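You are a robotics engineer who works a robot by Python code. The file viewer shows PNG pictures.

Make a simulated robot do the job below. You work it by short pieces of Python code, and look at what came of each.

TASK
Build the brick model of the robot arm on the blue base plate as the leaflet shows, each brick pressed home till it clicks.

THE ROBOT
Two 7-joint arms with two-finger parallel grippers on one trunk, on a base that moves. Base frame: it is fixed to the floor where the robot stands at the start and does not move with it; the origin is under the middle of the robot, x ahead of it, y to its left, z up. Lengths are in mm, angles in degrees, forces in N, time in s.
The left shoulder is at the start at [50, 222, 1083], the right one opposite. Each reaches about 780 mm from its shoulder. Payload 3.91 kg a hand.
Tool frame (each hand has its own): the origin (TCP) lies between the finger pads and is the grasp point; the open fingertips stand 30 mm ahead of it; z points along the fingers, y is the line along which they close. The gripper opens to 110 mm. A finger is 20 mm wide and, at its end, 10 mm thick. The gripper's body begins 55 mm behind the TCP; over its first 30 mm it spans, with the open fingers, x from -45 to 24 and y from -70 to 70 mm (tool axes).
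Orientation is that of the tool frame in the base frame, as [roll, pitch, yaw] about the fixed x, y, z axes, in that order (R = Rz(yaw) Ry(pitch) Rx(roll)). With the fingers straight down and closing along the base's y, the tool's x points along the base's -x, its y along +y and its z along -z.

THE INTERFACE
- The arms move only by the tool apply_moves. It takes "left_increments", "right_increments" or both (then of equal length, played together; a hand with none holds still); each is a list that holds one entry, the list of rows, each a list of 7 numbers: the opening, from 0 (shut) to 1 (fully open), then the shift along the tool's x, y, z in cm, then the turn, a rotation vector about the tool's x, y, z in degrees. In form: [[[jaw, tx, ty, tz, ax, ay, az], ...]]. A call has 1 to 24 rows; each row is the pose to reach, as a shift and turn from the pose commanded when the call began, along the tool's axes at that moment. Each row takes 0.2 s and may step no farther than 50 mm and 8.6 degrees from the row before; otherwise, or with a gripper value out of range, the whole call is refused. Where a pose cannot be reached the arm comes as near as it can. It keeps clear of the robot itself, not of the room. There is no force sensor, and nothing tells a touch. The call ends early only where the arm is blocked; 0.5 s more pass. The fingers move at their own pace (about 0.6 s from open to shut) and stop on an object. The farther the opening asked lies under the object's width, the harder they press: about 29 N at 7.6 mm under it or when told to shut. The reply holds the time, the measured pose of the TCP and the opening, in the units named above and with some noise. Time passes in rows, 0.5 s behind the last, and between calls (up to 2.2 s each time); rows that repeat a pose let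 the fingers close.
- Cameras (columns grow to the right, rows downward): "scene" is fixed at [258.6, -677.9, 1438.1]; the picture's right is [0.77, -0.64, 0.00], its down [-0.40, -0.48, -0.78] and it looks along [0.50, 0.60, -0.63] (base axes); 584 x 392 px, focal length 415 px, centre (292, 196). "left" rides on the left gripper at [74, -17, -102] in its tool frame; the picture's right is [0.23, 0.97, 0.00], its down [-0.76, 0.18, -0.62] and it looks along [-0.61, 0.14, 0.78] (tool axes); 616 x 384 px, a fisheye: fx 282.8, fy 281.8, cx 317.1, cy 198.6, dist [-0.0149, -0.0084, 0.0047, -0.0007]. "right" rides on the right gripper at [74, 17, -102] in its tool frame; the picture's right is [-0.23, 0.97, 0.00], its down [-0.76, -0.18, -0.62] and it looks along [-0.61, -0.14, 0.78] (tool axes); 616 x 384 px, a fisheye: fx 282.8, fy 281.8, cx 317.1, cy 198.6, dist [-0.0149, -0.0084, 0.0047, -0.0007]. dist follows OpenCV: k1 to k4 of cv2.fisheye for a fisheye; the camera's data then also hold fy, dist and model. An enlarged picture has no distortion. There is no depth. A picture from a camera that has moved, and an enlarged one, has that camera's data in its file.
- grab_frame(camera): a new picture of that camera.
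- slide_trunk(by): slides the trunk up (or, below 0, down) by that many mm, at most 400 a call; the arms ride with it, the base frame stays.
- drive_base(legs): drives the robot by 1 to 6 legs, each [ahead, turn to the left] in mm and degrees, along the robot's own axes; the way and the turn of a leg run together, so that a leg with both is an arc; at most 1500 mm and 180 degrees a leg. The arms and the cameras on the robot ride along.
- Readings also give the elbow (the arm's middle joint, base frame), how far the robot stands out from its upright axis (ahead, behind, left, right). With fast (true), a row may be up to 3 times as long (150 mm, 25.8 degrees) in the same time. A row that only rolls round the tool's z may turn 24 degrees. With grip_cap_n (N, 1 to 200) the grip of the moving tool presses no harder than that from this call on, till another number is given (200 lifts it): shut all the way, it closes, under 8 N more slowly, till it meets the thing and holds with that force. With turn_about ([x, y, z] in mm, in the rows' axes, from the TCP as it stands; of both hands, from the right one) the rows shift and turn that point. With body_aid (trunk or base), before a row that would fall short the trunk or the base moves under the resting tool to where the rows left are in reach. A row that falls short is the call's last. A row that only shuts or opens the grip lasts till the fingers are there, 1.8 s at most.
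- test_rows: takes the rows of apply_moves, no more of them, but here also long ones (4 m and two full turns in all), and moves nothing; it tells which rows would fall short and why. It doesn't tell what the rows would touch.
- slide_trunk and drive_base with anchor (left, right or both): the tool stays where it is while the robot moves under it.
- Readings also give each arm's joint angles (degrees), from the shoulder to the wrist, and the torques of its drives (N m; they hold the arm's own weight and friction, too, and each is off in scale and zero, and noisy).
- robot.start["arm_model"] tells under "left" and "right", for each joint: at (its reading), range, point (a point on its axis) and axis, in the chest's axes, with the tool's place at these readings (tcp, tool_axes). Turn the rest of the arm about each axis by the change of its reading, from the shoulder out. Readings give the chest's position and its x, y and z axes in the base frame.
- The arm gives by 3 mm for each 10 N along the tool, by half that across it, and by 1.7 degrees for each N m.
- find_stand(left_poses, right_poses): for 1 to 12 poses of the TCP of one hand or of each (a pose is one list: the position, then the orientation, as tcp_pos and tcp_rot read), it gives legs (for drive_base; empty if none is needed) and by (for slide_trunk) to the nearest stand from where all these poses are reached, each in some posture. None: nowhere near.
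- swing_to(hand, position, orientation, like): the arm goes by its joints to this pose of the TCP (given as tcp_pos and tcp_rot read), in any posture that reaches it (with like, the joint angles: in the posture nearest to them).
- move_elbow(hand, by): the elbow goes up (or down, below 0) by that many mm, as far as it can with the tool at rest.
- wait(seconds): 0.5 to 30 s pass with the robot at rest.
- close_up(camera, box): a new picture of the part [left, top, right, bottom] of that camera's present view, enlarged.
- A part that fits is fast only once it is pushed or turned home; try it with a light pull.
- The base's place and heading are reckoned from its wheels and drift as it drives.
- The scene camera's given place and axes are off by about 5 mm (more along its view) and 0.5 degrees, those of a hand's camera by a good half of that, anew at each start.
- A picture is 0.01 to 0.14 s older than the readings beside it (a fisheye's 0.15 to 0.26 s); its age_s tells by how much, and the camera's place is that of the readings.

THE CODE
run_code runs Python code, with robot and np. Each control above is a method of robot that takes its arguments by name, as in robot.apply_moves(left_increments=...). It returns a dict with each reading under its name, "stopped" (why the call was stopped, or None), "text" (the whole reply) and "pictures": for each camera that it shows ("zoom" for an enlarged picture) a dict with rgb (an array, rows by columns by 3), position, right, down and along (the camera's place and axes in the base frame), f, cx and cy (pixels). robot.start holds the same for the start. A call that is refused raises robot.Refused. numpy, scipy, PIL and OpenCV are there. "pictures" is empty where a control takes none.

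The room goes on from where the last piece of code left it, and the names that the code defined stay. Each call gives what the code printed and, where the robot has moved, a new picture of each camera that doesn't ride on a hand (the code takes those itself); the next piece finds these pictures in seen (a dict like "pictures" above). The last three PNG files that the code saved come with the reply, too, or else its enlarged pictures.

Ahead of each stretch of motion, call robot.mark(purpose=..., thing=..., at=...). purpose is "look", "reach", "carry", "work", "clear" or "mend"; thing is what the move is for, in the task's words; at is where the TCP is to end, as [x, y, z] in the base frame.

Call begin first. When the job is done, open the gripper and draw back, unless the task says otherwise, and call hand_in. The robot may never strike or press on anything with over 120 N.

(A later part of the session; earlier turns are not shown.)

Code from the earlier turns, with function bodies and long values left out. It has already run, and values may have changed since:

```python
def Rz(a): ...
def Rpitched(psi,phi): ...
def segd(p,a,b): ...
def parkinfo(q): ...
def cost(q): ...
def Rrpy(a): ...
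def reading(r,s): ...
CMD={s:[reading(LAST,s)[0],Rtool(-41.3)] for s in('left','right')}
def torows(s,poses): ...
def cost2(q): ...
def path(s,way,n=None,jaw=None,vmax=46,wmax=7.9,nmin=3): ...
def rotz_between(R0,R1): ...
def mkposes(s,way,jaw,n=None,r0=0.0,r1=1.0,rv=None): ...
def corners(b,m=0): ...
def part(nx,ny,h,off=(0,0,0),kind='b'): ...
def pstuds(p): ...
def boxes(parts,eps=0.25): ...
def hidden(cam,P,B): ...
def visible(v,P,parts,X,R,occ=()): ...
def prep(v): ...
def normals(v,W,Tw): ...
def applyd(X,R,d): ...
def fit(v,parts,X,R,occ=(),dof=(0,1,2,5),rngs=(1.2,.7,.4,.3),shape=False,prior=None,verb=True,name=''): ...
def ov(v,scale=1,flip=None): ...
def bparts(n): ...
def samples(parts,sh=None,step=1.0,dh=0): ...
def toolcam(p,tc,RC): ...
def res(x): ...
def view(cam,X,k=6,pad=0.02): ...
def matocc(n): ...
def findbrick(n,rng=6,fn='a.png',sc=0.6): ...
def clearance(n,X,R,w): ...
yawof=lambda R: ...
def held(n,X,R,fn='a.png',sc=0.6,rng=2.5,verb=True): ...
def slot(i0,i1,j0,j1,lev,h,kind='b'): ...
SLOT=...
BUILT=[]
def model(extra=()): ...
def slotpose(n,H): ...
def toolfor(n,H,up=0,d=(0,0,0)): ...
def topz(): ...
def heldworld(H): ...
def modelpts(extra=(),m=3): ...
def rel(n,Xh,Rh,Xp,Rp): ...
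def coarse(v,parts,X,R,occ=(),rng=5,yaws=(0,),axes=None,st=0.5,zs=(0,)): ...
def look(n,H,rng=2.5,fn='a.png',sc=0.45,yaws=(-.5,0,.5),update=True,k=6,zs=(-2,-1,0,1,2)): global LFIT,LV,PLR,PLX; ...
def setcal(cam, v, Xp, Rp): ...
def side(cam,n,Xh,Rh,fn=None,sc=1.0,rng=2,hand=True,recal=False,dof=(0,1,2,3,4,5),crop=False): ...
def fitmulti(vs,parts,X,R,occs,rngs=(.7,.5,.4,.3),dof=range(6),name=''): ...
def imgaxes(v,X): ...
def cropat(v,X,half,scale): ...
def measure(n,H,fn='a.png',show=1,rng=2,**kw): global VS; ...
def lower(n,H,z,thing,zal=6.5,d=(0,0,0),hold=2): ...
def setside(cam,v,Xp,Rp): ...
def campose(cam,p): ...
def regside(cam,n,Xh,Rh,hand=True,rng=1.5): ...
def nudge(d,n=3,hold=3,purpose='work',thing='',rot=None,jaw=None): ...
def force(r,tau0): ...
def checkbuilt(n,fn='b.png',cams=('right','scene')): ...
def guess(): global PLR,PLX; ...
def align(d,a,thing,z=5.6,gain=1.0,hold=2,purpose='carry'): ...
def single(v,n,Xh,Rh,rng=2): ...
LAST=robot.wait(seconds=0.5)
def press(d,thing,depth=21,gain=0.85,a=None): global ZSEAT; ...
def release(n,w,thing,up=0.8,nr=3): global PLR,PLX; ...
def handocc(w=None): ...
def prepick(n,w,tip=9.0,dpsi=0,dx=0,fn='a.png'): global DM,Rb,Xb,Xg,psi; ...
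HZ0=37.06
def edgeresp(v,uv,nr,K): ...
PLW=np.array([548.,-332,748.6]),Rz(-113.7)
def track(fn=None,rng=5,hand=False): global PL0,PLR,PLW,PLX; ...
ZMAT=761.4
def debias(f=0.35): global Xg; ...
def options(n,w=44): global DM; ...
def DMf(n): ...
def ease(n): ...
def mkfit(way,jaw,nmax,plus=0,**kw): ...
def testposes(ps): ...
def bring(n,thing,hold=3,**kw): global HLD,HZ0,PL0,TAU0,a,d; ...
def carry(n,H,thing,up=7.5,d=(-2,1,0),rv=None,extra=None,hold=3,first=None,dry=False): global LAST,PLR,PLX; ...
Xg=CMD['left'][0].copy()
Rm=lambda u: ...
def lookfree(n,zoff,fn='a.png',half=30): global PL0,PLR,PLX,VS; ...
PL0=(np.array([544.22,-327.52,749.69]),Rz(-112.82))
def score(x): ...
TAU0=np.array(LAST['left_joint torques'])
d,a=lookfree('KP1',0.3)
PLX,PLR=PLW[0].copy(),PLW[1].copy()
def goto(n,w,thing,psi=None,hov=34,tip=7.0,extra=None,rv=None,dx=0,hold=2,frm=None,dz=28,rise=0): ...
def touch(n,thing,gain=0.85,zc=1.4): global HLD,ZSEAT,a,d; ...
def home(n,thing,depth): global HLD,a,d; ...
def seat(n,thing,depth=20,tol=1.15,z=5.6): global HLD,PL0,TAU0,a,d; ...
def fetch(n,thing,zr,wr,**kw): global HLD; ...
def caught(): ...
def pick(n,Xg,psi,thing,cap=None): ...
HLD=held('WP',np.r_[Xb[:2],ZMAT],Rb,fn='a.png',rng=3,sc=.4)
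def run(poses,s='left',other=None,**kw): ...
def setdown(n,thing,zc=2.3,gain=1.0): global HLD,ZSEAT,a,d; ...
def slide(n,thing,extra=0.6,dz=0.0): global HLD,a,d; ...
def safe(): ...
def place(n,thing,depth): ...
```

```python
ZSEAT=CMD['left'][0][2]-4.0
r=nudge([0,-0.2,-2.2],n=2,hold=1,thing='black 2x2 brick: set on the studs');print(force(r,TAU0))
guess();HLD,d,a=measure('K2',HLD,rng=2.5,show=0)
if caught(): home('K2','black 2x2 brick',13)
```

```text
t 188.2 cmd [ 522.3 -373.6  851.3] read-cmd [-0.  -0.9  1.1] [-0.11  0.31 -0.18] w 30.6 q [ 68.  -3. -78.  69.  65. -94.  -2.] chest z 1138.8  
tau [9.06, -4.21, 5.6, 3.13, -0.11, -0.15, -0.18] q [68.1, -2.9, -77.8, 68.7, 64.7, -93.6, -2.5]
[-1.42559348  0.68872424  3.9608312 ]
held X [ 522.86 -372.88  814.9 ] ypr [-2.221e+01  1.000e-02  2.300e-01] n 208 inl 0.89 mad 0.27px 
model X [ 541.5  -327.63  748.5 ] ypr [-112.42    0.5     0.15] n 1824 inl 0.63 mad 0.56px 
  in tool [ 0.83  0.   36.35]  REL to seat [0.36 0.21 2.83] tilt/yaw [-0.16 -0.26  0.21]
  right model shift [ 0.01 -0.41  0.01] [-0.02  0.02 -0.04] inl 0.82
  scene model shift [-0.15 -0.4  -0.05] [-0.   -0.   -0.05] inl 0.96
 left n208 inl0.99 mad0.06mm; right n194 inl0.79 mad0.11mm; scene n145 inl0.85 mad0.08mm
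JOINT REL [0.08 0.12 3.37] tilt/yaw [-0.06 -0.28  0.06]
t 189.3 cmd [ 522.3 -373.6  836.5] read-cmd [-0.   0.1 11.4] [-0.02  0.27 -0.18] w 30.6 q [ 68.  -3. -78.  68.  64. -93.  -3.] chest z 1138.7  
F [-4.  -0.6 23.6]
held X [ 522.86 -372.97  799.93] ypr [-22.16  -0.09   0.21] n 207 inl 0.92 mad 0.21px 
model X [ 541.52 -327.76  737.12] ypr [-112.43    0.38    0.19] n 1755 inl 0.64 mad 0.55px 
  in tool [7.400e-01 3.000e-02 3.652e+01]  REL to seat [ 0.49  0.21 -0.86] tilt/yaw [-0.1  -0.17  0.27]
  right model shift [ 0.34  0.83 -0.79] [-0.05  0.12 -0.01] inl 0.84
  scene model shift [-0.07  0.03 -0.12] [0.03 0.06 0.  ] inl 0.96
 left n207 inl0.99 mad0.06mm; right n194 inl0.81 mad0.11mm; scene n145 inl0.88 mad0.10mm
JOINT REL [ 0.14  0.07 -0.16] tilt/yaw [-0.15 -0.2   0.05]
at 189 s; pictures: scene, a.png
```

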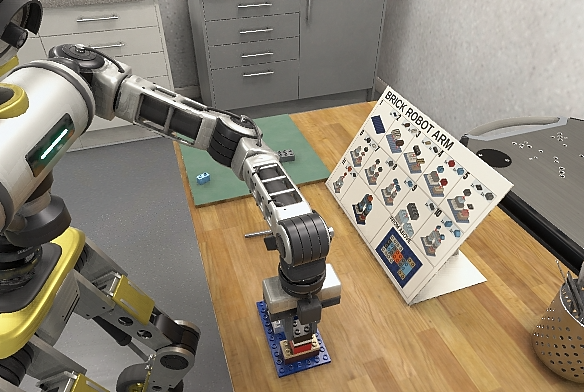

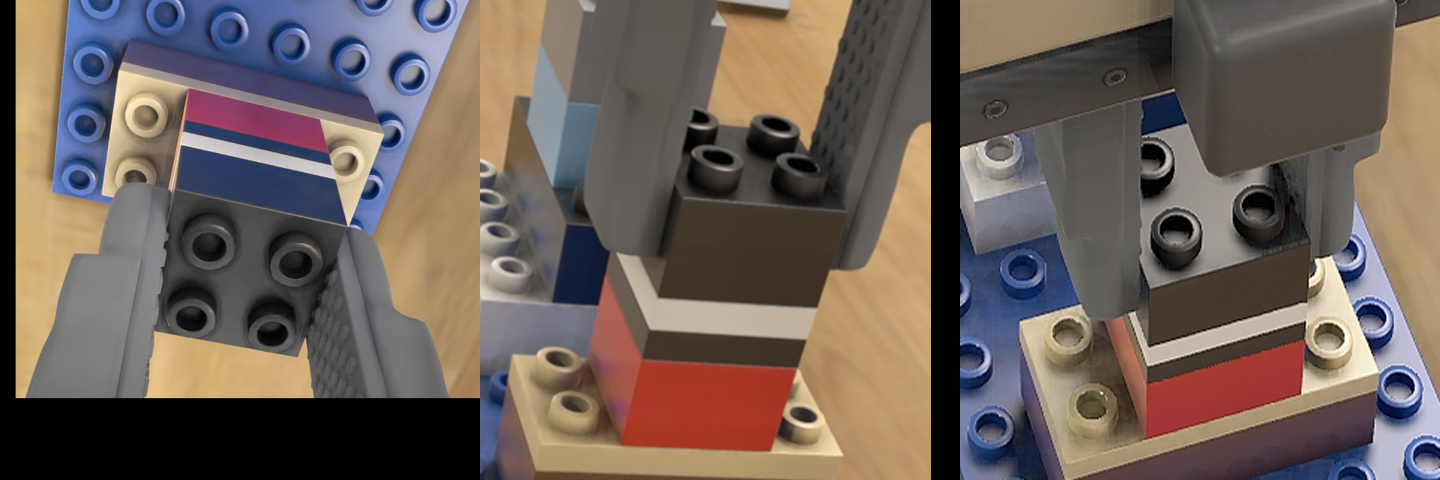

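```python
OFFS=np.array([-0.25,1.2,0.7])
def place(n,thing,depth):
    global d,PL0
    if not safe(): print('UNSAFE');return
    prior=PLW[0]+OFFS;e=PLR.T@(PLX-prior);print('hover - prior',e.round(2))
    if np.abs(e).max()<3: d=d+0.7*e;PL0=(prior,PLR.copy())
    setdown(n,thing,zc=1.8)
    for k in range(2):
        if caught(): break
        F=force(LAST,TAU0)[2]
        if d[2]>3.85 and np.linalg.norm(d[:2])<2 and np.abs(a).max()<1.5: slide(n,thing,extra=0.5 if np.linalg.norm(d[:2])>.3 else 0,dz=-1.5 if F<1.5 else 0)
        else: break
    if caught(): home(n,thing,depth)
    else: print('NOT CAUGHT')
SLOT['GA'],SLOT['GB']=SLOT['GB'],SLOT['GA']   # GB goes on the right tower, GA on the left
for n in('GB','GA'): options(n)
release('K2',43,'black 2x2 brick',up=0.0)
goto('GB',46,'grey 2x2 brick',psi=-105.25,extra=[np.array([725,0,915.])])
prepick('GB',46,tip=7);Xg[2]=ZMAT+37
track();checkbuilt('K2',fn=None)
```

```text
GB -105.2 [(28.2, 'SL'), (29.5, 'KP2')]
GB -15.2 [(6.3, 'SL'), (28.5, 'GA')]
GA -110.0 [(9.3, 'SL'), (33.8, 'GB')]
GA -20.0 [(30.0, 'GB'), (32.5, 'SL')]
t 190.6 cmd [ 522.3 -373.6  849.5] read-cmd [ 0.7  0.5 -1.3] [-0.26 -0.06 -0.18] w 43.7 q [ 68.  -3. -78.  69.  64. -93.  -2.] chest z 1139.1  
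23 rows
t 195.3 cmd [818.5 341.5 832.4] read-cmd [ 0.6 -0.9 -0.6] [-0.29  0.08 -0.25] w 45.6 q [ 53. 105. -90.  79. 109. -57. -96.] chest z 1136.7  
GB X [817.63 340.51 761.35] ypr [-15.97   0.27   0.39] n 318 inl 0.80 mad 0.24px 
  vs map [ 2.6 -1.9 -0.6]
grasp [817.6 340.5 798.4] -106.0 [(28.5, 'SL'), (29.5, 'KP2')]
plate moved [-0.78 -1.17  0.  ] 0.02 inl 0.93 now [ 541.4 -328.   748.6] -112.34
  right model shift [ 0.03 -0.08 -0.05] [-0.02  0.01  0.03] inl 0.81
  scene model shift [ 0.42 -0.07  0.7 ] [ 0.11 -0.04 -0.04] inl 0.94
 right n276 inl0.95 mad0.08mm; scene n318 inl0.84 mad0.08mm
PLACED K2 [ 0.05  0.11 -0.13] [-0.27  0.02  0.06]
at 195 s; pictures: scene, a.png
```

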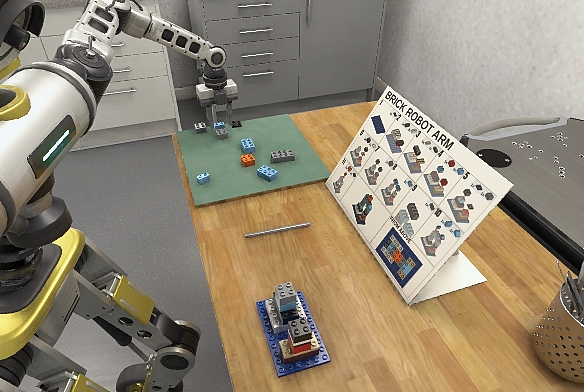

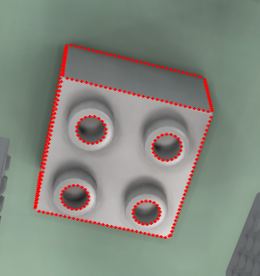

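```python
def bring(n,thing,hold=3,**kw):
    global HLD,TAU0,d,a,PL0,HZ0
    PL0=(PLW[0]+OFFS,Rz(yawof(PLW[1])-0.1))
    carry(n,HLD,thing,hold=hold,**kw);TAU0=np.array(LAST['left_joint torques'])
    guess();HLD,d,a=measure(n,HLD,rng=3,show=1);HZ0=HLD[0][2];PL0=(PLX.copy(),PLR.copy())
debias(0.5)
fetch('GB','grey 2x2 brick',(35,40),31.5,d=(-1.2,0.3,0),extra=[np.array([725,0,915.])])
place('GB','grey 2x2 brick',13)
```

```text
t 197.1 cmd [817.9 340.1 798.4] read-cmd [ 2.1 -1.6 -2.2] [-0.14  0.25  0.07] w 31.0 q [ 52. 101. -94.  76. 111. -52. -98.] chest z 1136.7  
held GB X [818.04 339.96 762.68] ypr [-16.23   0.05   0.13] n 206 inl 0.82 mad 0.24px 
  in tool [-0.06  0.15 35.72]
24 rows
t 202.0 cmd [ 523.4 -370.1  875.7] read-cmd [-0.3 -1.5  0.4] [-0.15  0.17 -0.02] w 31.0 q [ 71.  -2. -78.  71.  68. -95.  -1.] chest z 1137.8  
held X [ 523.35 -370.17  839.89] ypr [-22.57   0.28   0.29] n 206 inl 0.84 mad 0.26px 
model X [ 540.78 -325.88  749.8 ] ypr [-112.56    0.68    0.19] n 2203 inl 0.64 mad 0.56px 
  in tool [-1.000e-01 -3.000e-02  3.582e+01]  REL to seat [-1.49  1.18  7.45] tilt/yaw [-0.47 -0.4  -0.02]
  right model shift [ 0.12 -0.05 -0.  ] [-0.1  -0.05 -0.02] inl 0.79
  scene model shift [-0.49  0.07 -0.83] [-0.16  0.04  0.03] inl 0.93
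 left n206 inl0.92 mad0.04mm; right n199 inl0.63 mad0.12mm; scene n158 inl0.89 mad0.13mm
JOINT REL [-1.59  1.08  7.64] tilt/yaw [-0.38 -0.42 -0.19]
hover - prior [-0.75 -0.68  0.49]
t 203.7 cmd [ 521.8 -371.9  869.5] read-cmd [-0.9 -0.5  1.9] [-0.1   0.35 -0.21] w 31.0 q [ 71.  -2. -78.  70.  68. -95.  -1.] chest z 1137.8  
F [-1.3  0.4  3.7]
held X [ 522.09 -371.87  833.66] ypr [-22.32  -0.3    0.68] n 206 inl 0.88 mad 0.28px 
model X [ 541.06 -326.61  748.13] ypr [-112.57    0.76    0.14] n 2139 inl 0.63 mad 0.53px 
  in tool [-0.13  0.05 35.85]  REL to seat [-0.06  0.07  2.98] tilt/yaw [ 0.15 -0.09  0.25]
  right model shift [ 0.65 -0.32 -0.03] [-0.01  0.01 -0.27] inl 0.80
  scene model shift [ 0.37 -0.36 -0.04] [ 0.02  0.05 -0.26] inl 0.93
 left n206 inl0.99 mad0.02mm; right n198 inl0.79 mad0.13mm; scene n156 inl0.96 mad0.06mm
JOINT REL [-0.06  0.07  2.96] tilt/yaw [ 0.13 -0.07  0.27]
t 204.8 cmd [ 521.8 -371.9  854.7] read-cmd [-0.6 -2.3 11.7] [-0.19  0.38 -0.21] w 31.0 q [ 71.  -3. -79.  70.  68. -94.  -2.] chest z 1139.1  
F [-5.  -0.6 25.6]
held X [ 522.06 -371.87  818.81] ypr [-22.34  -0.22   0.72] n 206 inl 0.86 mad 0.26px 
model X [ 541.12 -326.37  736.78] ypr [-112.55    0.9     0.13] n 2061 inl 0.65 mad 0.53px 
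  in tool [-1.400e-01  2.000e-02  3.592e+01]  REL to seat [ 0.05  0.03 -0.4 ] tilt/yaw [ 0.09 -0.17  0.22]
  right model shift [ 0.31  0.79 -0.89] [-0.08  0.15  0.02] inl 0.84
  scene model shift [-0.03  0.03 -0.1 ] [0.02 0.07 0.  ] inl 0.95
 left n205 inl0.99 mad0.02mm; right n198 inl0.66 mad0.14mm; scene n155 inl0.97 mad0.06mm
JOINT REL [ 0.    0.1  -0.28] tilt/yaw [ 0.33 -0.22  0.33]
at 205 s; pictures: scene, a.png
```

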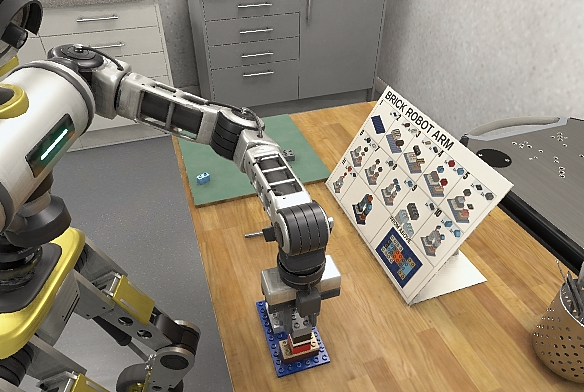

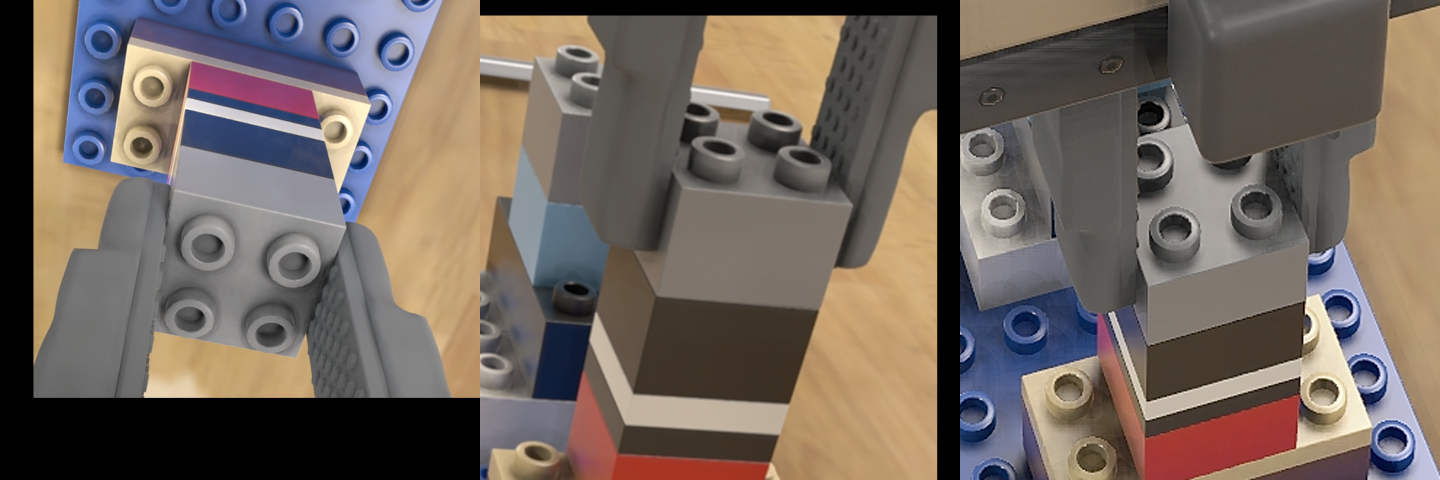

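```python
release('GB',43,'grey 2x2 brick',up=0.0)
goto('GA',46,'grey 2x2 brick',psi=-20,extra=[np.array([725,20,930.])],dz=24)
prepick('GA',46,tip=7);Xg[2]=ZMAT+37.3
track();checkbuilt('GB',fn=None)
```

```text
t 206.1 cmd [ 521.8 -371.9  867.9] read-cmd [-1.   0.6 -1. ] [-0.    0.31 -0.21] w 43.8 q [ 71.  -2. -78.  70.  67. -95.  -1.] chest z 1137.8  
24 rows
t 211.2 cmd [786.4 416.6 832.4] read-cmd [-0.2 -0.3  0.2] [-0.29 -0.21  0.1 ] w 45.4 q [  60.  111. -102.   74.  116.  -56.  -25.] chest z 1137.0  
GA X [786.31 415.55 760.41] ypr [-19.98   0.35   0.05] n 318 inl 0.77 mad 0.44px 
  vs map [ 4.  -1.6 -1.6]
grasp [786.3 415.6 797.4] -20.0 [(32.6, 'SL'), (87.6, 'KP2')]
plate moved [ 0.64 -0.87  0.  ] -0.43 inl 0.93 now [ 540.3 -328.3  748.6] -112.77
  right model shift [-0.04  0.02 -0.22] [-0.04  0.    0.04] inl 0.81
  scene model shift [ 0.29 -0.04  0.54] [0.12 0.   0.01] inl 0.94
 right n273 inl0.83 mad0.07mm; scene n318 inl0.96 mad0.05mm
PLACED GB [ 0.07  0.   -0.16] [0.04 0.24 0.34]
at 211 s; pictures: scene, a.png
```

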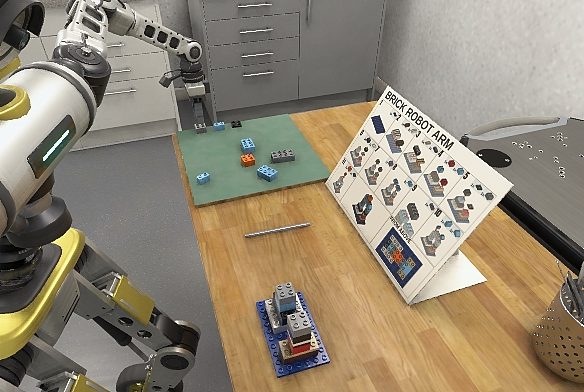

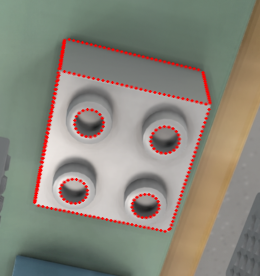

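```python
debias(0.5)
fetch('GA','grey 2x2 brick',(35,40),31.5,d=(-1.2,0.3,0),extra=[np.array([725,30,920.])])
place('GA','grey 2x2 brick',13)
```

```text
t 213.0 cmd [786.2 415.4 798.7] read-cmd [ 0.2 -1.  -1.8] [0.01 0.32 0.08] w 29.9 q [  60.  107. -109.   71.  119.  -51.  -26.] chest z 1137.0  
held GA X [786.81 415.26 762.11] ypr [-20.11   0.09   0.05] n 203 inl 0.83 mad 0.19px 
  in tool [-0.62  0.09 36.59]
24 rows
t 217.9 cmd [ 553.4 -296.   876.6] read-cmd [ 1.3 -0.6 -1.4] [-0.18  0.08  0.04] w 29.9 q [ 68.  14. -77.  92.  69. -97.   2.] chest z 1139.8  
held X [ 553.14 -296.5   840.07] ypr [-112.99    0.16   -0.26] n 203 inl 0.80 mad 0.35px 
model X [ 539.22 -326.05  749.84] ypr [-1.1291e+02  5.3000e-01  6.0000e-02] n 1968 inl 0.64 mad 0.56px 
  in tool [-0.56 -0.05 36.53]  REL to seat [-1.47  1.41  6.72] tilt/yaw [-0.31 -0.37 -0.08]
  right model shift [-0.11 -0.02  0.08] [0.03 0.07 0.03] inl 0.80
  scene model shift [-0.22  0.03 -0.33] [-0.04  0.06  0.  ] inl 0.91
 left n203 inl0.91 mad0.03mm; right n211 inl0.36 mad0.16mm; scene n177 inl0.82 mad0.15mm
JOINT REL [-1.53  1.27  6.81] tilt/yaw [-0.48 -0.33 -0.32]
hover - prior [-0.62 -1.19  0.54]
t 219.6 cmd [ 551.9 -297.7  871.2] read-cmd [ 1.  -1.1  1.4] [ 0.09  0.27 -0.08] w 29.9 q [ 68.  14. -78.  91.  69. -97.   3.] chest z 1139.8  
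F [-1.  -1.2  2.7]
held X [ 552.11 -298.17  834.65] ypr [-112.57    0.47    0.51] n 203 inl 0.89 mad 0.27px 
model X [ 540.45 -327.39  748.18] ypr [-112.78    0.4     0.39] n 1953 inl 0.61 mad 0.52px 
  in tool [-0.59  0.08 36.54]  REL to seat [-0.05  0.02  3.04] tilt/yaw [0.11 0.08 0.22]
  right model shift [ 0.15  0.02 -0.19] [-0.07 -0.04  0.13] inl 0.80
  scene model shift [0.33 0.29 0.02] [-0.01 -0.01  0.22] inl 0.91
 left n203 inl0.97 mad0.03mm; right n197 inl0.74 mad0.11mm; scene n171 inl0.91 mad0.05mm
JOINT REL [-0.22 -0.1   3.27] tilt/yaw [-0.02  0.19  0.02]
t 220.7 cmd [ 551.9 -297.7  856.4] read-cmd [ 0.9 -1.3 12.2] [-0.1   0.35  0.12] w 29.9 q [ 68.  13. -78.  91.  68. -97.   3.] chest z 1138.5  
F [-2.8 -1.7 23.6]
held X [ 552.1  -298.29  819.74] ypr [-112.51    0.35    0.58] n 203 inl 0.77 mad 0.27px 
model X [ 540.24 -327.03  736.79] ypr [-112.77    0.5     0.15] n 1920 inl 0.65 mad 0.54px 
  in tool [-0.7   0.11 36.66]  REL to seat [ 0.18  0.02 -0.52] tilt/yaw [ 0.43 -0.15  0.26]
  right model shift [ 1.06  1.14 -0.43] [-0.07  0.09  0.1 ] inl 0.80
  scene model shift [ 0.06  0.15 -0.09] [-0.01  0.01  0.03] inl 0.92
 left n203 inl0.92 mad0.04mm; right n191 inl0.70 mad0.13mm; scene n172 inl0.73 mad0.08mm
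JOINT REL [-0.17 -0.14 -0.1 ] tilt/yaw [0.19 0.13 0.06]
at 221 s; pictures: scene, a.png
```

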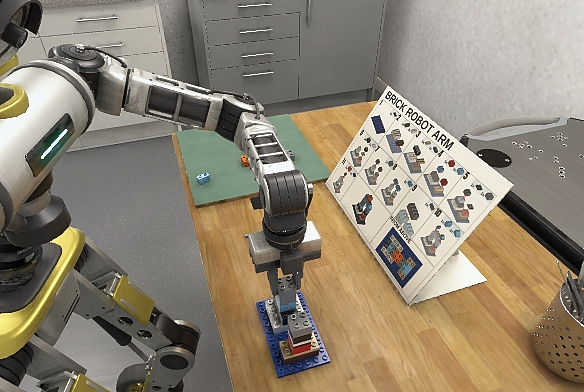

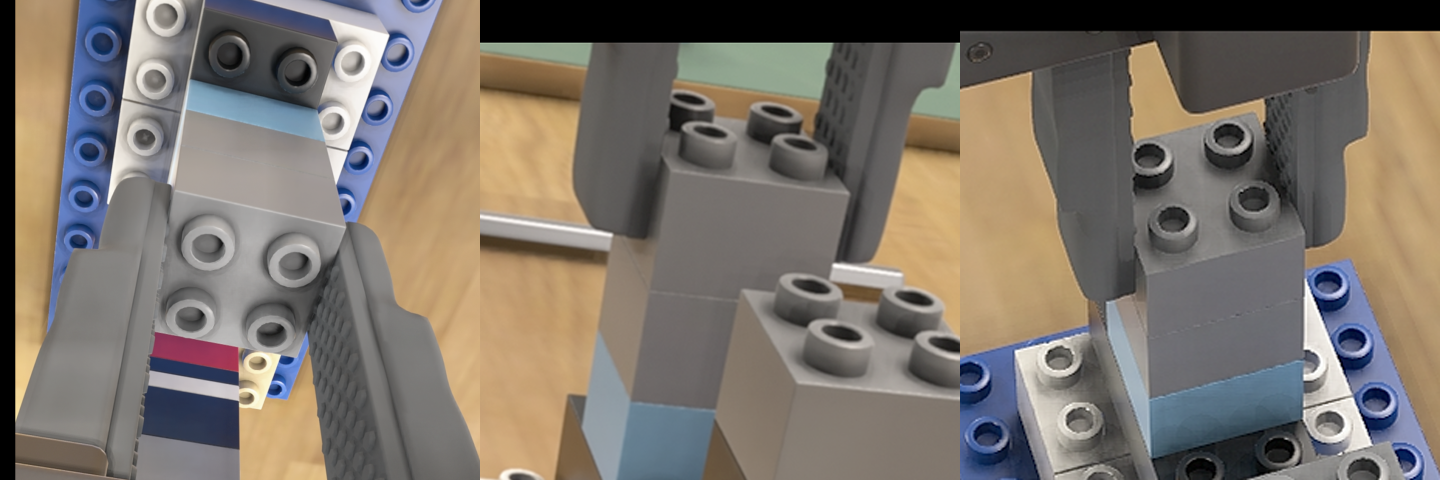

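```python
release('GA',43,'grey 2x2 brick',up=0.0)
goto('B3B',46,'light blue 2x3 brick',psi=-78.5,dx=-8)
prepick('B3B',46,tip=7,dx=-8);Xg[2]=ZMAT+37.3
track();checkbuilt('GA',fn=None)
```

```text
t 222.2 cmd [ 551.9 -297.7  869.2] read-cmd [-0.5 -0.7  1.2] [-0.16 -0.06  0.12] w 43.8 q [ 69.  14. -79.  91.  69. -96.   4.] chest z 1139.2  
15 rows
t 225.3 cmd [800.2  72.6 832.4] read-cmd [-0.2 -0.9 -1. ] [ 0.22 -0.06 -0.2 ] w 45.6 q [ 53.  83. -72. 101.  82. -73. -18.] chest z 1138.9  
B3B X [798.19  79.96 761.93] ypr [-7.968e+01  1.000e-02 -3.800e-01] n 406 inl 0.84 mad 0.23px 
  vs map [ 0.7 -1.2 -0.1]
grasp [799.6  72.1 798.9] -79.7 [(33.6, 'G4'), (61.3, 'O')]
plate moved [0.06 0.4  0.  ] 0.29 inl 0.91 now [ 540.7 -328.5  748.6] -112.47
  right model shift [-0.13 -0.03 -0.14] [-0.04  0.04  0.03] inl 0.81
  scene model shift [-0.01  0.03  0.07] [0.08 0.07 0.01] inl 0.93
 right n254 inl0.73 mad0.09mm; scene n299 inl0.87 mad0.04mm
PLACED GA [-0.41 -0.03 -0.08] [0.23 0.44 0.07]
at 225 s; pictures: scene, a.png
```

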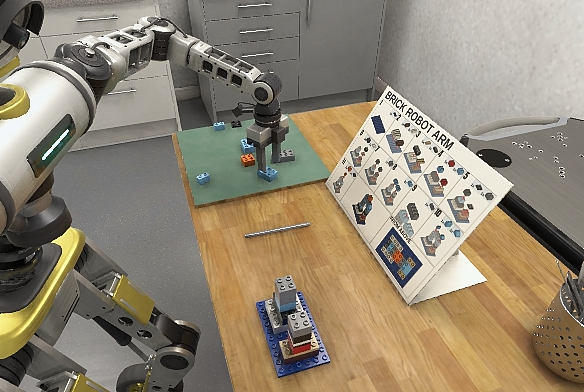

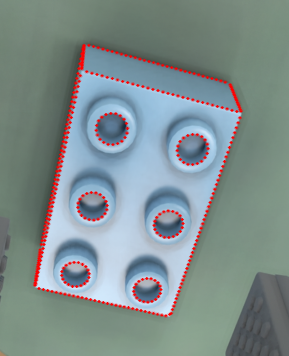

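```python
debias(0.5)
fetch('B3B','light blue 2x3 brick',(35,40),31.5,d=(-1.2,0.3,0))
place('B3B','light blue 2x3 brick',13)
```

```text
t 227.1 cmd [799.5  71.6 798.7] read-cmd [ 1. -0. -1.] [ 0.12 -0.08  0.08] w 30.5 q [ 50.  80. -74.  98.  80. -68. -19.] chest z 1138.9  
held B3B X [798.09  79.94 761.15] ypr [-79.91  -0.17  -0.38] n 295 inl 0.82 mad 0.30px 
  in tool [ 8.42  0.08 37.55]
19 rows
t 231.0 cmd [ 522.5 -371.   896.8] read-cmd [ 0.1  0.2 -0.3] [-0.11  0.26 -0.16] w 30.5 q [ 76.  -1. -80.  72.  73. -94.   0.] chest z 1141.0  
held X [ 525.72 -363.2   859.25] ypr [-1.1258e+02 -1.1000e-01 -4.0000e-01] n 295 inl 0.83 mad 0.30px 
model X [ 540.87 -326.67  749.94] ypr [-112.38    0.49    0.16] n 1965 inl 0.67 mad 0.56px 
  in tool [ 8.420e+00 -1.000e-02  3.751e+01]  REL to seat [-1.39  0.21  7.24] tilt/yaw [-0.55 -0.61 -0.2 ]
  right model shift [0.04 0.05 0.36] [ 0.05 -0.01  0.01] inl 0.78
  scene model shift [-0.07  0.   -0.08] [-0.02 -0.01  0.01] inl 0.94
 left n294 inl0.98 mad0.05mm; right n225 inl0.62 mad0.12mm; scene n157 inl0.78 mad0.15mm
JOINT REL [-1.51  0.1   7.54] tilt/yaw [-0.63 -0.68 -0.36]
hover - prior [-0.75  0.18  0.63]
t 232.7 cmd [ 521.1 -373.   890.5] read-cmd [ 0.6 -1.8  2.8] [-0.3   0.27 -0.22] w 30.5 q [ 75.  -2. -81.  71.  73. -94.   0.] chest z 1141.0  
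F [0.8 0.1 5.2]
held X [ 524.76 -364.92  853.16] ypr [-1.1227e+02  5.5000e-01  1.0000e-01] n 295 inl 0.85 mad 0.32px 
model X [ 540.22 -326.23  747.35] ypr [-1.1239e+02  7.1000e-01  4.0000e-02] n 1957 inl 0.68 mad 0.51px 
  in tool [ 8.45 -0.04 37.4 ]  REL to seat [0.36 0.52 3.91] tilt/yaw [ 0.06 -0.15  0.12]
  right model shift [-0.04  0.09 -0.39] [-0.02 -0.02 -0.  ] inl 0.79
  scene model shift [ 0.01  0.   -0.  ] [ 0.01 -0.01 -0.  ] inl 0.93
 left n295 inl0.98 mad0.03mm; right n221 inl0.76 mad0.14mm; scene n155 inl0.95 mad0.05mm
JOINT REL [0.28 0.53 4.04] tilt/yaw [ 0.21 -0.09  0.18]
t 233.6 cmd [ 520.4 -372.2  890.5] read-cmd [ 0.6 -2.   1.6] [-0.24  0.14 -0.22] w 30.5 q [ 75.  -2. -81.  71.  72. -94.   1.] chest z 1141.0  
tau [9.6, -2.88, 6.27, 2.88, 0.12, -0.24, -0.24] q [75.3, -2.1, -81.2, 71.3, 72.4, -94.3, 0.8]
F [-0.6  0.9  3.7]
held X [ 524.1  -364.11  853.13] ypr [-112.2     0.52    0.32] n 295 inl 0.82 mad 0.33px 
model X [ 539.85 -325.89  748.27] ypr [-1.1242e+02  6.3000e-01 -1.0000e-01] n 1895 inl 0.72 mad 0.52px 
  in tool [8.430e+00 2.000e-02 3.743e+01]  REL to seat [ 0.19 -0.17  2.91] tilt/yaw [ 0.42 -0.11  0.22]
  right model shift [ 0.34 -0.12  0.06] [ 0.02  0.   -0.01] inl 0.78
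  scene model shift [-0.15  0.04 -0.12] [-0.01  0.03  0.02] inl 0.93
 left n295 inl0.99 mad0.03mm; right n222 inl0.79 mad0.14mm; scene n155 inl0.91 mad0.05mm
JOINT REL [ 0.11 -0.19  3.06] tilt/yaw [ 0.47 -0.07  0.27]
t 234.7 cmd [ 520.4 -372.2  875.8] read-cmd [ 0.  -2.2 12.5] [-0.56  0.16 -0.32] w 30.5 q [ 75.  -2. -81.  71.  72. -94.   0.] chest z 1141.8  
F [-0.8  1.3 23.7]
held X [ 524.06 -364.05  838.53] ypr [-1.1218e+02  7.0000e-01  8.0000e-02] n 294 inl 0.85 mad 0.29px 
model X [ 539.81 -325.72  737.03] ypr [-112.35    0.68   -0.19] n 1856 inl 0.73 mad 0.52px 
  in tool [ 8.48 -0.05 37.35]  REL to seat [ 0.23 -0.35 -0.42] tilt/yaw [0.27 0.02 0.17]
  right model shift [ 0.06  0.72 -0.7 ] [-0.1   0.13  0.01] inl 0.79
  scene model shift [ 0.03 -0.    0.02] [ 0.06  0.   -0.02] inl 0.92
 left n295 inl0.98 mad0.05mm; right n221 inl0.77 mad0.12mm; scene n154 inl0.97 mad0.07mm
JOINT REL [ 0.12 -0.31 -0.08] tilt/yaw [ 0.38 -0.08  0.39]
at 235 s; pictures: scene, a.png
```

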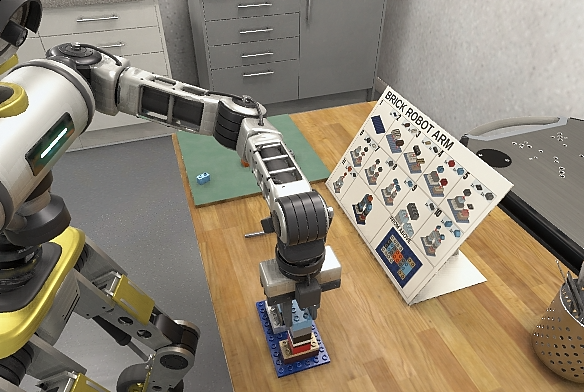

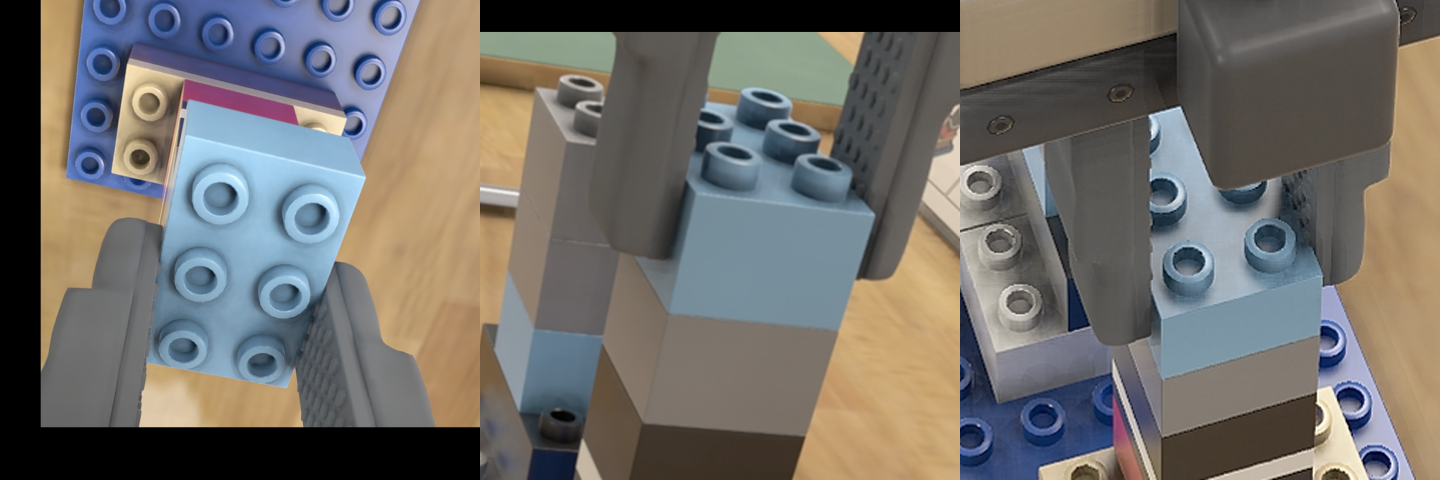

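```python
release('B3B',43,'light blue 2x3 brick',up=0.0)
goto('B3A',46,'second light blue 2x3 brick',psi=-111,dx=8)
prepick('B3A',46,tip=7,dx=8);Xg[2]=ZMAT+37.3
track();checkbuilt('B3B',fn=None)
```

```text
t 236.0 cmd [ 520.4 -372.2  888.6] read-cmd [0.7 0.9 0.5] [ 0.11 -0.33 -0.32] w 43.5 q [ 75.  -2. -81.  71.  72. -94.   1.] chest z 1140.4  
21 rows
t 240.3 cmd [843.6 238.4 832.4] read-cmd [ 1.   0.1 -2.2] [ 0.19 -0.07 -0.3 ] w 46.0 q [ 53.  97. -80.  85.  97. -63. -83.] chest z 1137.5  
B3A X [839.76 229.42 762.06] ypr [69.34  0.07  0.34] n 406 inl 0.85 mad 0.21px 
  vs map [ 1.5 -2.6  0.1]
grasp [842.6 236.9 799.1] -110.7 [(57.4, 'O'), (68.7, 'G4')]
plate moved [-0.63 -0.69  0.  ] -0.0 inl 0.88 now [ 540.3 -327.6  748.6] -112.48
  right model shift [-0.07 -0.08 -0.09] [0.01 0.04 0.06] inl 0.79
  scene model shift [0.12 0.04 0.3 ] [0.13 0.03 0.02] inl 0.91
 right n343 inl0.85 mad0.06mm; scene n405 inl0.96 mad0.04mm
PLACED B3B [ 0.02 -0.09 -0.1 ] [0.09 0.15 0.27]
at 240 s; pictures: scene, a.png
```

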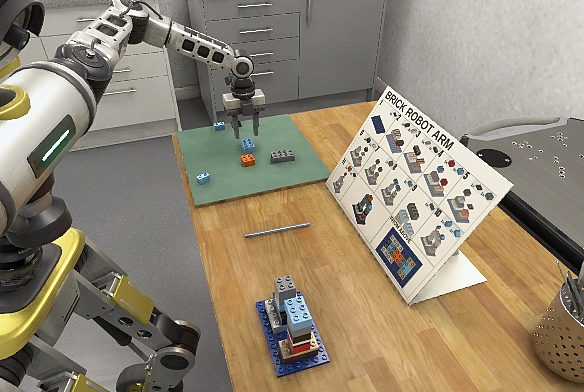

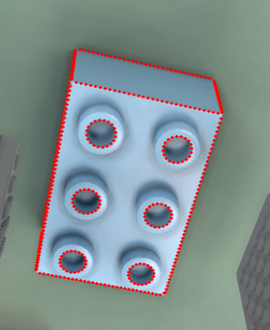

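```python
debias(0.5)
fetch('B3A','second light blue 2x3 brick',(35,40),31.5,d=(-1.2,0.3,0))
place('B3A','second light blue 2x3 brick',13)
```

```text
t 242.1 cmd [843.1 237.  798.7] read-cmd [ 1.   0.1 -0.4] [-0.25  0.2  -0.04] w 30.7 q [ 50.  93. -83.  82.  98. -58. -83.] chest z 1137.5  
held B3A X [840.19 229.28 761.71] ypr [69.06 -0.32  0.1 ] n 261 inl 0.84 mad 0.17px 
  in tool [-8.220e+00 -1.000e-02  3.699e+01]
22 rows
t 246.6 cmd [ 553.1 -295.7  896.2] read-cmd [ 0.4 -0.7  1.1] [-0.24  0.21 -0.11] w 30.7 q [ 72.  14. -78.  93.  73. -98.   4.] chest z 1139.7  
held X [ 549.95 -303.36  859.19] ypr [67.44 -0.35  0.2 ] n 260 inl 0.85 mad 0.24px 
model X [ 539.59 -325.84  748.9 ] ypr [-1.1242e+02  5.4000e-01  5.0000e-02] n 1988 inl 0.68 mad 0.40px 
  in tool [-8.300e+00 -2.000e-02  3.699e+01]  REL to seat [-1.77  1.1   7.65] tilt/yaw [-0.25 -0.19 -0.14]
  right model shift [-0.27  0.1  -0.05] [0.   0.01 0.01] inl 0.74
  scene model shift [-0.18  0.04 -0.28] [ 0.    0.04 -0.01] inl 0.91
 left n260 inl0.97 mad0.04mm; right n256 inl0.56 mad0.15mm; scene n277 inl0.99 mad0.05mm
JOINT REL [-1.98  1.03  7.92] tilt/yaw [-0.29 -0.1  -0.2 ]
hover - prior [-0.39 -0.64 -0.4 ]
t 248.3 cmd [ 551.5 -297.5  890.3] read-cmd [1.4 0.7 1.3] [0.22 0.01 0.2 ] w 30.7 q [ 72.  14. -79.  92.  73. -97.   5.] chest z 1138.7  
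F [-1.1  1.7  4.7]
held X [ 548.6  -305.17  853.33] ypr [67.63 -0.44 -0.16] n 260 inl 0.87 mad 0.27px 
model X [ 539.31 -326.21  747.08] ypr [-1.128e+02  2.100e-01  1.000e-02] n 1967 inl 0.62 mad 0.46px 
  in tool [-8.29  0.   37.  ]  REL to seat [0.62 0.43 3.77] tilt/yaw [0.15 0.23 0.43]
  right model shift [0.36 0.02 0.05] [0.01 0.04 0.  ] inl 0.75
  scene model shift [-0.04  0.   -0.06] [0.01 0.   0.01] inl 0.91
 left n260 inl0.95 mad0.04mm; right n252 inl0.76 mad0.10mm; scene n265 inl0.96 mad0.06mm
JOINT REL [0.49 0.35 3.86] tilt/yaw [0.07 0.44 0.34]
t 249.2 cmd [ 551.3 -296.4  890.4] read-cmd [ 0.1 -0.2  0.8] [0.13 0.04 0.2 ] w 30.7 q [ 72.  14. -79.  93.  72. -97.   5.] chest z 1138.7  
tau [8.91, -1.53, 6.45, 2.86, 0.18, -0.43, -0.21] q [72.0, 14.1, -79.0, 92.6, 72.5, -97.1, 5.0]
F [0.7 1.1 3.7]
held X [ 548.34 -304.11  853.33] ypr [67.63 -0.43 -0.13] n 260 inl 0.87 mad 0.21px 
model X [ 539.33 -325.9   747.83] ypr [-1.1265e+02  3.2000e-01 -2.0000e-02] n 1903 inl 0.65 mad 0.50px 
  in tool [-8.3 -0.  37. ]  REL to seat [-0.18 -0.1   2.97] tilt/yaw [0.14 0.11 0.28]
  right model shift [-0.53 -0.64 -0.18] [-0.03 -0.04  0.15] inl 0.75
  scene model shift [-0.24 -0.68  0.07] [-0.   -0.    0.14] inl 0.91
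 left n260 inl0.95 mad0.04mm; right n251 inl0.70 mad0.10mm; scene n267 inl0.97 mad0.06mm
JOINT REL [-0.3  -0.15  3.04] tilt/yaw [0.07 0.36 0.27]
t 250.3 cmd [ 551.3 -296.4  875.6] read-cmd [-0.1  0.2 11.7] [-0.31  0.01  0.2 ] w 30.7 q [ 72.  14. -79.  92.  72. -96.   5.] chest z 1139.8  
F [-0.6 -0.6 25.8]
held X [ 548.38 -304.13  838.54] ypr [67.69 -0.57 -0.19] n 260 inl 0.90 mad 0.21px 
model X [ 539.21 -325.24  736.3 ] ypr [-112.65    0.53   -0.16] n 1866 inl 0.67 mad 0.48px 
  in tool [-8.3   0.04 36.99]  REL to seat [ 0.04  0.05 -0.38] tilt/yaw [0.35 0.04 0.34]
  right model shift [ 0.26  0.83 -0.7 ] [-0.12  0.05 -0.  ] inl 0.76
  scene model shift [-0.06  0.01 -0.15] [-0.01 -0.01 -0.  ] inl 0.91
 left n260 inl0.97 mad0.03mm; right n249 inl0.72 mad0.11mm; scene n269 inl0.99 mad0.06mm
JOINT REL [-0.11 -0.03 -0.2 ] tilt/yaw [0.2  0.2  0.26]
at 250 s; pictures: scene, a.png
```

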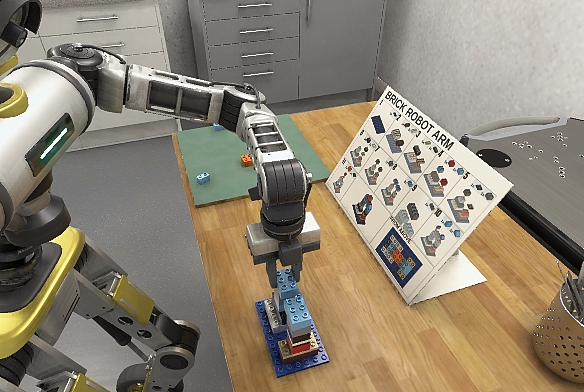

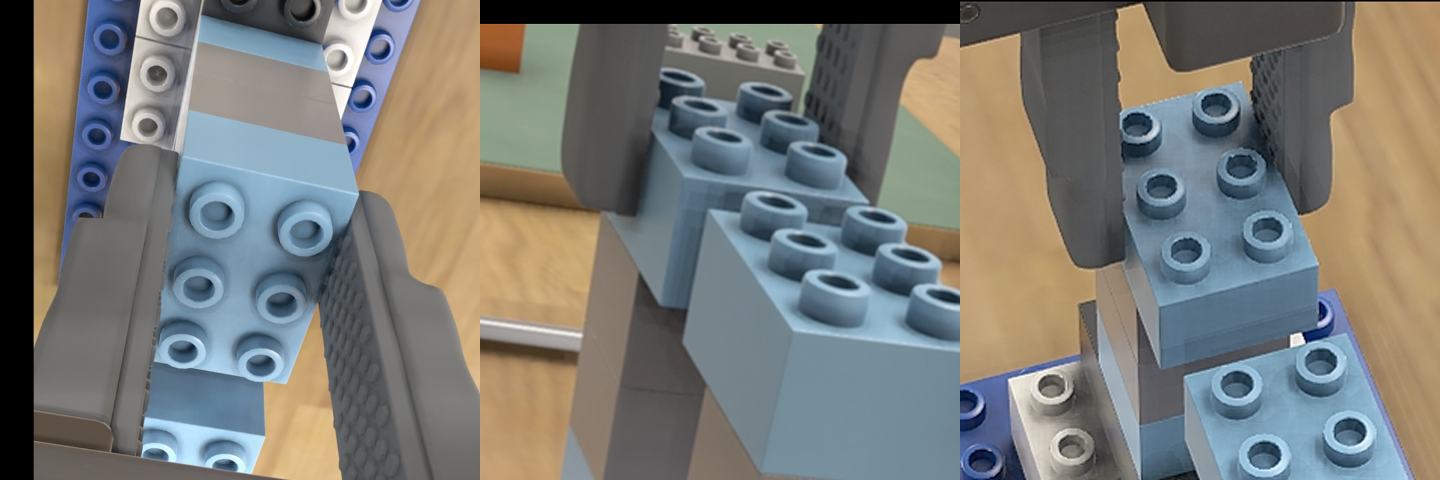

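```python
release('B3A',43,'second light blue 2x3 brick',up=0.0)
goto('G4',46,'grey 2x4 brick',psi=-25.25,dx=1.5)
prepick('G4',46,tip=7,dx=1.5);Xg[2]=ZMAT+37.3
track();checkbuilt('B3A',fn=None)
BUILT.remove('B3B');BUILT.append('B3B');checkbuilt('B3B',fn=None)
```

```text
t 251.6 cmd [ 551.3 -296.4  888.6] read-cmd [ 1.1  0.2 -0.5] [0.04 0.08 0.1 ] w 43.5 q [ 72.  14. -79.  93.  72. -97.   5.] chest z 1139.8  
17 rows
t 255.1 cmd [883.6 119.6 832.4] read-cmd [-0.1  0.4 -0.9] [-0.05  0.13  0.15] w 46.0 q [ 54.  78. -70.  78.  86. -74.  15.] chest z 1141.1  
G4 X [884.98 117.37 761.98] ypr [-2.569e+01  1.000e-02 -2.800e-01] n 494 inl 0.78 mad 0.19px 
  vs map [ 1.5 -3.2 -0. ]
grasp [883.6 118.  799. ] -25.7 [(71.8, 'O'), (197.2, 'KP2')]
plate moved [-1.19 -0.46  0.  ] 0.13 inl 0.89 now [ 540.3 -326.4  748.6] -112.35
  right model shift [-0.36  0.   -0.14] [0.   0.06 0.05] inl 0.76
  scene model shift [-0.1   0.12 -0.01] [0.15 0.07 0.01] inl 0.91
 right n302 inl0.77 mad0.08mm; scene n386 inl0.99 mad0.04mm
PLACED B3A [-0.18  0.03 -0.11] [0.17 0.37 0.17]
  right model shift [ 0.19 -0.05  0.04] [-0.03 -0.05 -0.01] inl 0.76
  scene model shift [-0.02 -0.01 -0.08] [-0.03 -0.    0.01] inl 0.91
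 right n343 inl0.85 mad0.06mm; scene n405 inl0.96 mad0.04mm
PLACED B3B [-0.09 -0.08 -0.08] [0.13 0.19 0.31]
at 255 s; pictures: scene, a.png
```

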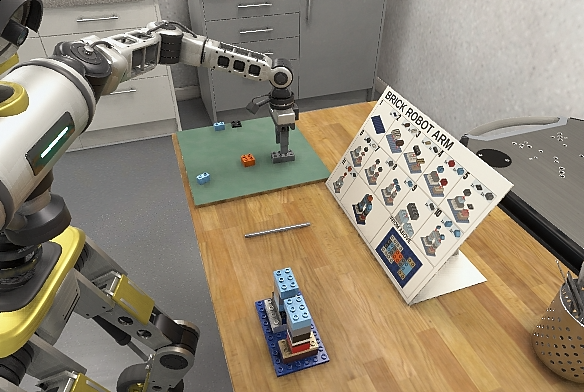

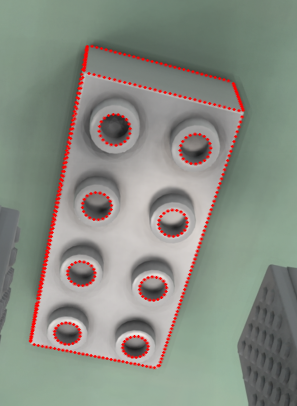

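```python
def place(n,thing,depth,press=True):
    global d,PL0
    if not safe(): print('UNSAFE');return
    prior=PLW[0]+OFFS;e=PLR.T@(PLX-prior);print('hover - prior',e.round(2))
    if np.abs(e).max()<3: d=d+0.7*e;PL0=(prior,PLR.copy())
    setdown(n,thing,zc=1.8)
    for k in range(2):
        if caught(): break
        F=force(LAST,TAU0)[2]
        if d[2]>3.7 and np.linalg.norm(d[:2])<2 and np.abs(a).max()<1.5: slide(n,thing,extra=0.4 if np.linalg.norm(d[:2])>.3 else 0,dz=-1.5 if F<1.5 else 0)
        else: break
    if not caught(): print('NOT CAUGHT')
    elif press: home(n,thing,depth)
OFFS=np.array([-0.55,1.45,0.7])
debias(0.5)
fetch('G4','grey 2x4 brick',(35,40),31.5,d=(-1.2,0.3,0))
place('G4','grey 2x4 brick',11,press=False)
```

```text
t 257.3 cmd [883.6 118.2 798.7] read-cmd [-0.7  0.8  0.2] [0.09 0.18 0.09] w 30.7 q [ 51.  75. -71.  74.  86. -70.  14.] chest z 1141.1  
held G4 X [884.62 117.65 762.57] ypr [-25.98  -0.19  -0.4 ] n 347 inl 0.85 mad 0.32px 
  in tool [-1.18 -0.05 36.13]
20 rows
t 261.4 cmd [ 541.  -322.9  914.5] read-cmd [-0.9 -0.7 -1.2] [ 0.    0.   -0.04] w 30.7 q [ 77.   9. -80.  86.  76. -97.   5.] chest z 1141.0  
held X [ 540.52 -323.96  878.38] ypr [-112.39   -0.19   -0.45] n 347 inl 0.77 mad 0.35px 
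model X [ 540.97 -324.57  750.11] ypr [-1.1251e+02  3.7000e-01  8.0000e-02] n 2348 inl 0.68 mad 0.44px 
  in tool [-1.210e+00 -2.000e-02  3.615e+01]  REL to seat [-1.2  -0.47  6.66] tilt/yaw [-0.53 -0.56  0.11]
  right model shift [0.2  0.09 0.  ] [0.04 0.05 0.  ] inl 0.74
  scene model shift [-0.04  0.01 -0.05] [-0.    0.02 -0.01] inl 0.90
 left n346 inl0.92 mad0.08mm; right n315 inl0.72 mad0.15mm; scene n266 inl0.95 mad0.11mm
JOINT REL [-1.55 -0.57  6.97] tilt/yaw [-0.44 -0.19  0.04]
hover - prior [-0.8   0.98  0.81]
t 263.1 cmd [ 539.8 -324.7  908.8] read-cmd [-0.4 -0.5  1.8] [-0.25  0.14 -0.  ] w 30.7 q [ 76.   9. -81.  86.  76. -96.   5.] chest z 1141.0  
F [-1.7  0.4  3.6]
held X [ 539.65 -325.83  872.66] ypr [-1.1242e+02  1.0000e-02  7.0000e-02] n 347 inl 0.72 mad 0.42px 
model X [ 540.16 -324.24  747.82] ypr [-1.1261e+02  7.0000e-01 -4.0000e-02] n 2414 inl 0.67 mad 0.44px 
  in tool [-1.19  0.   36.12]  REL to seat [0.14 0.06 3.24] tilt/yaw [ 0.11 -0.69  0.19]
  right model shift [-0.03  0.34 -0.19] [-0.07 -0.01 -0.02] inl 0.74
  scene model shift [0.2  0.22 0.15] [-0.08 -0.02 -0.05] inl 0.91
 left n347 inl0.91 mad0.07mm; right n313 inl0.72 mad0.12mm; scene n265 inl0.97 mad0.05mm
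JOINT REL [-0.03 -0.16  3.41] tilt/yaw [ 0.04 -0.42 -0.04]
at 263 s; pictures: scene, a.png
```

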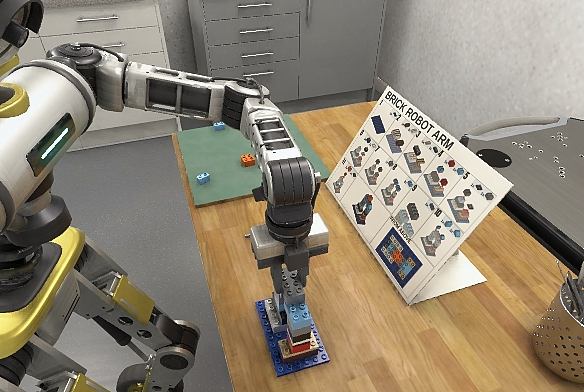

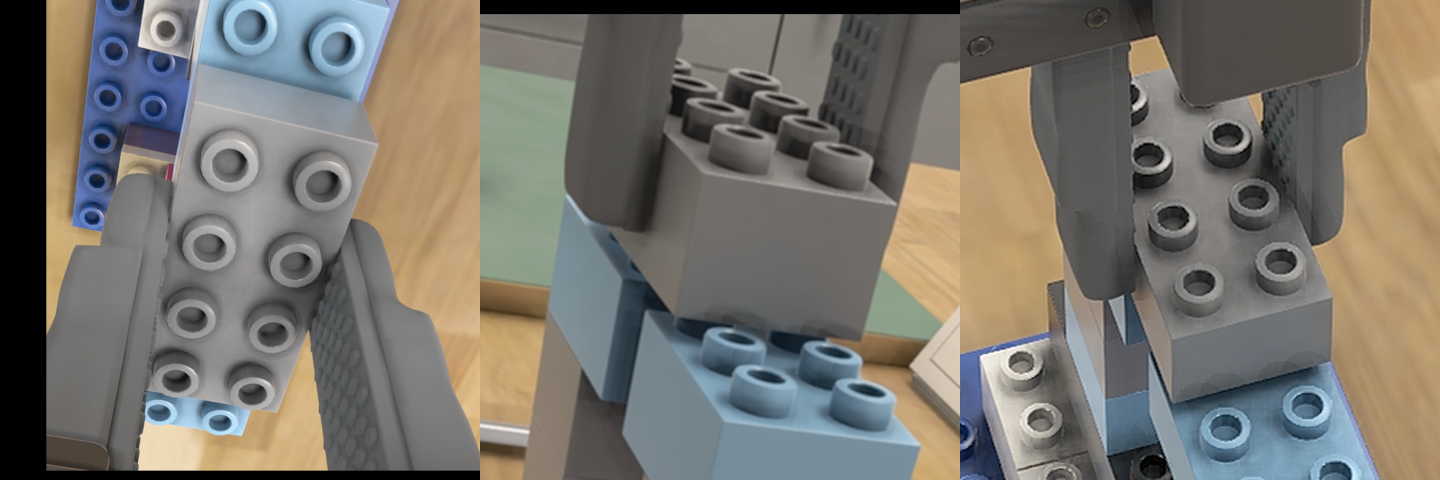

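```python
home('G4','grey 2x4 brick',11)
```

```text
t 264.3 cmd [ 539.8 -324.7  896. ] read-cmd [-0.9 -1.4 10.7] [-0.14 -0.12 -0.  ] w 30.7 q [ 76.   8. -81.  86.  75. -96.   4.] chest z 1141.2  
F [-0.4 -0.2 21.6]
held X [ 539.71 -325.6   860.05] ypr [-1.1235e+02  3.7000e-01  1.1000e-01] n 347 inl 0.65 mad 0.47px 
model X [ 539.91 -324.46  738.47] ypr [-112.59    0.56   -0.15] n 2366 inl 0.68 mad 0.45px 
  in tool [-9.500e-01 -3.000e-02  3.595e+01]  REL to seat [-0.06 -0.06 -0.02] tilt/yaw [ 0.26 -0.2   0.23]
  right model shift [ 0.33  0.51 -0.3 ] [-0.1   0.05 -0.02] inl 0.73
  scene model shift [-0.    0.   -0.03] [ 0.01  0.02 -0.  ] inl 0.91
 left n347 inl0.93 mad0.07mm; right n282 inl0.66 mad0.09mm; scene n262 inl0.93 mad0.07mm
JOINT REL [-0.11 -0.17 -0.  ] tilt/yaw [ 0.17 -0.04  0.07]
at 264 s; pictures: scene, a.png
```

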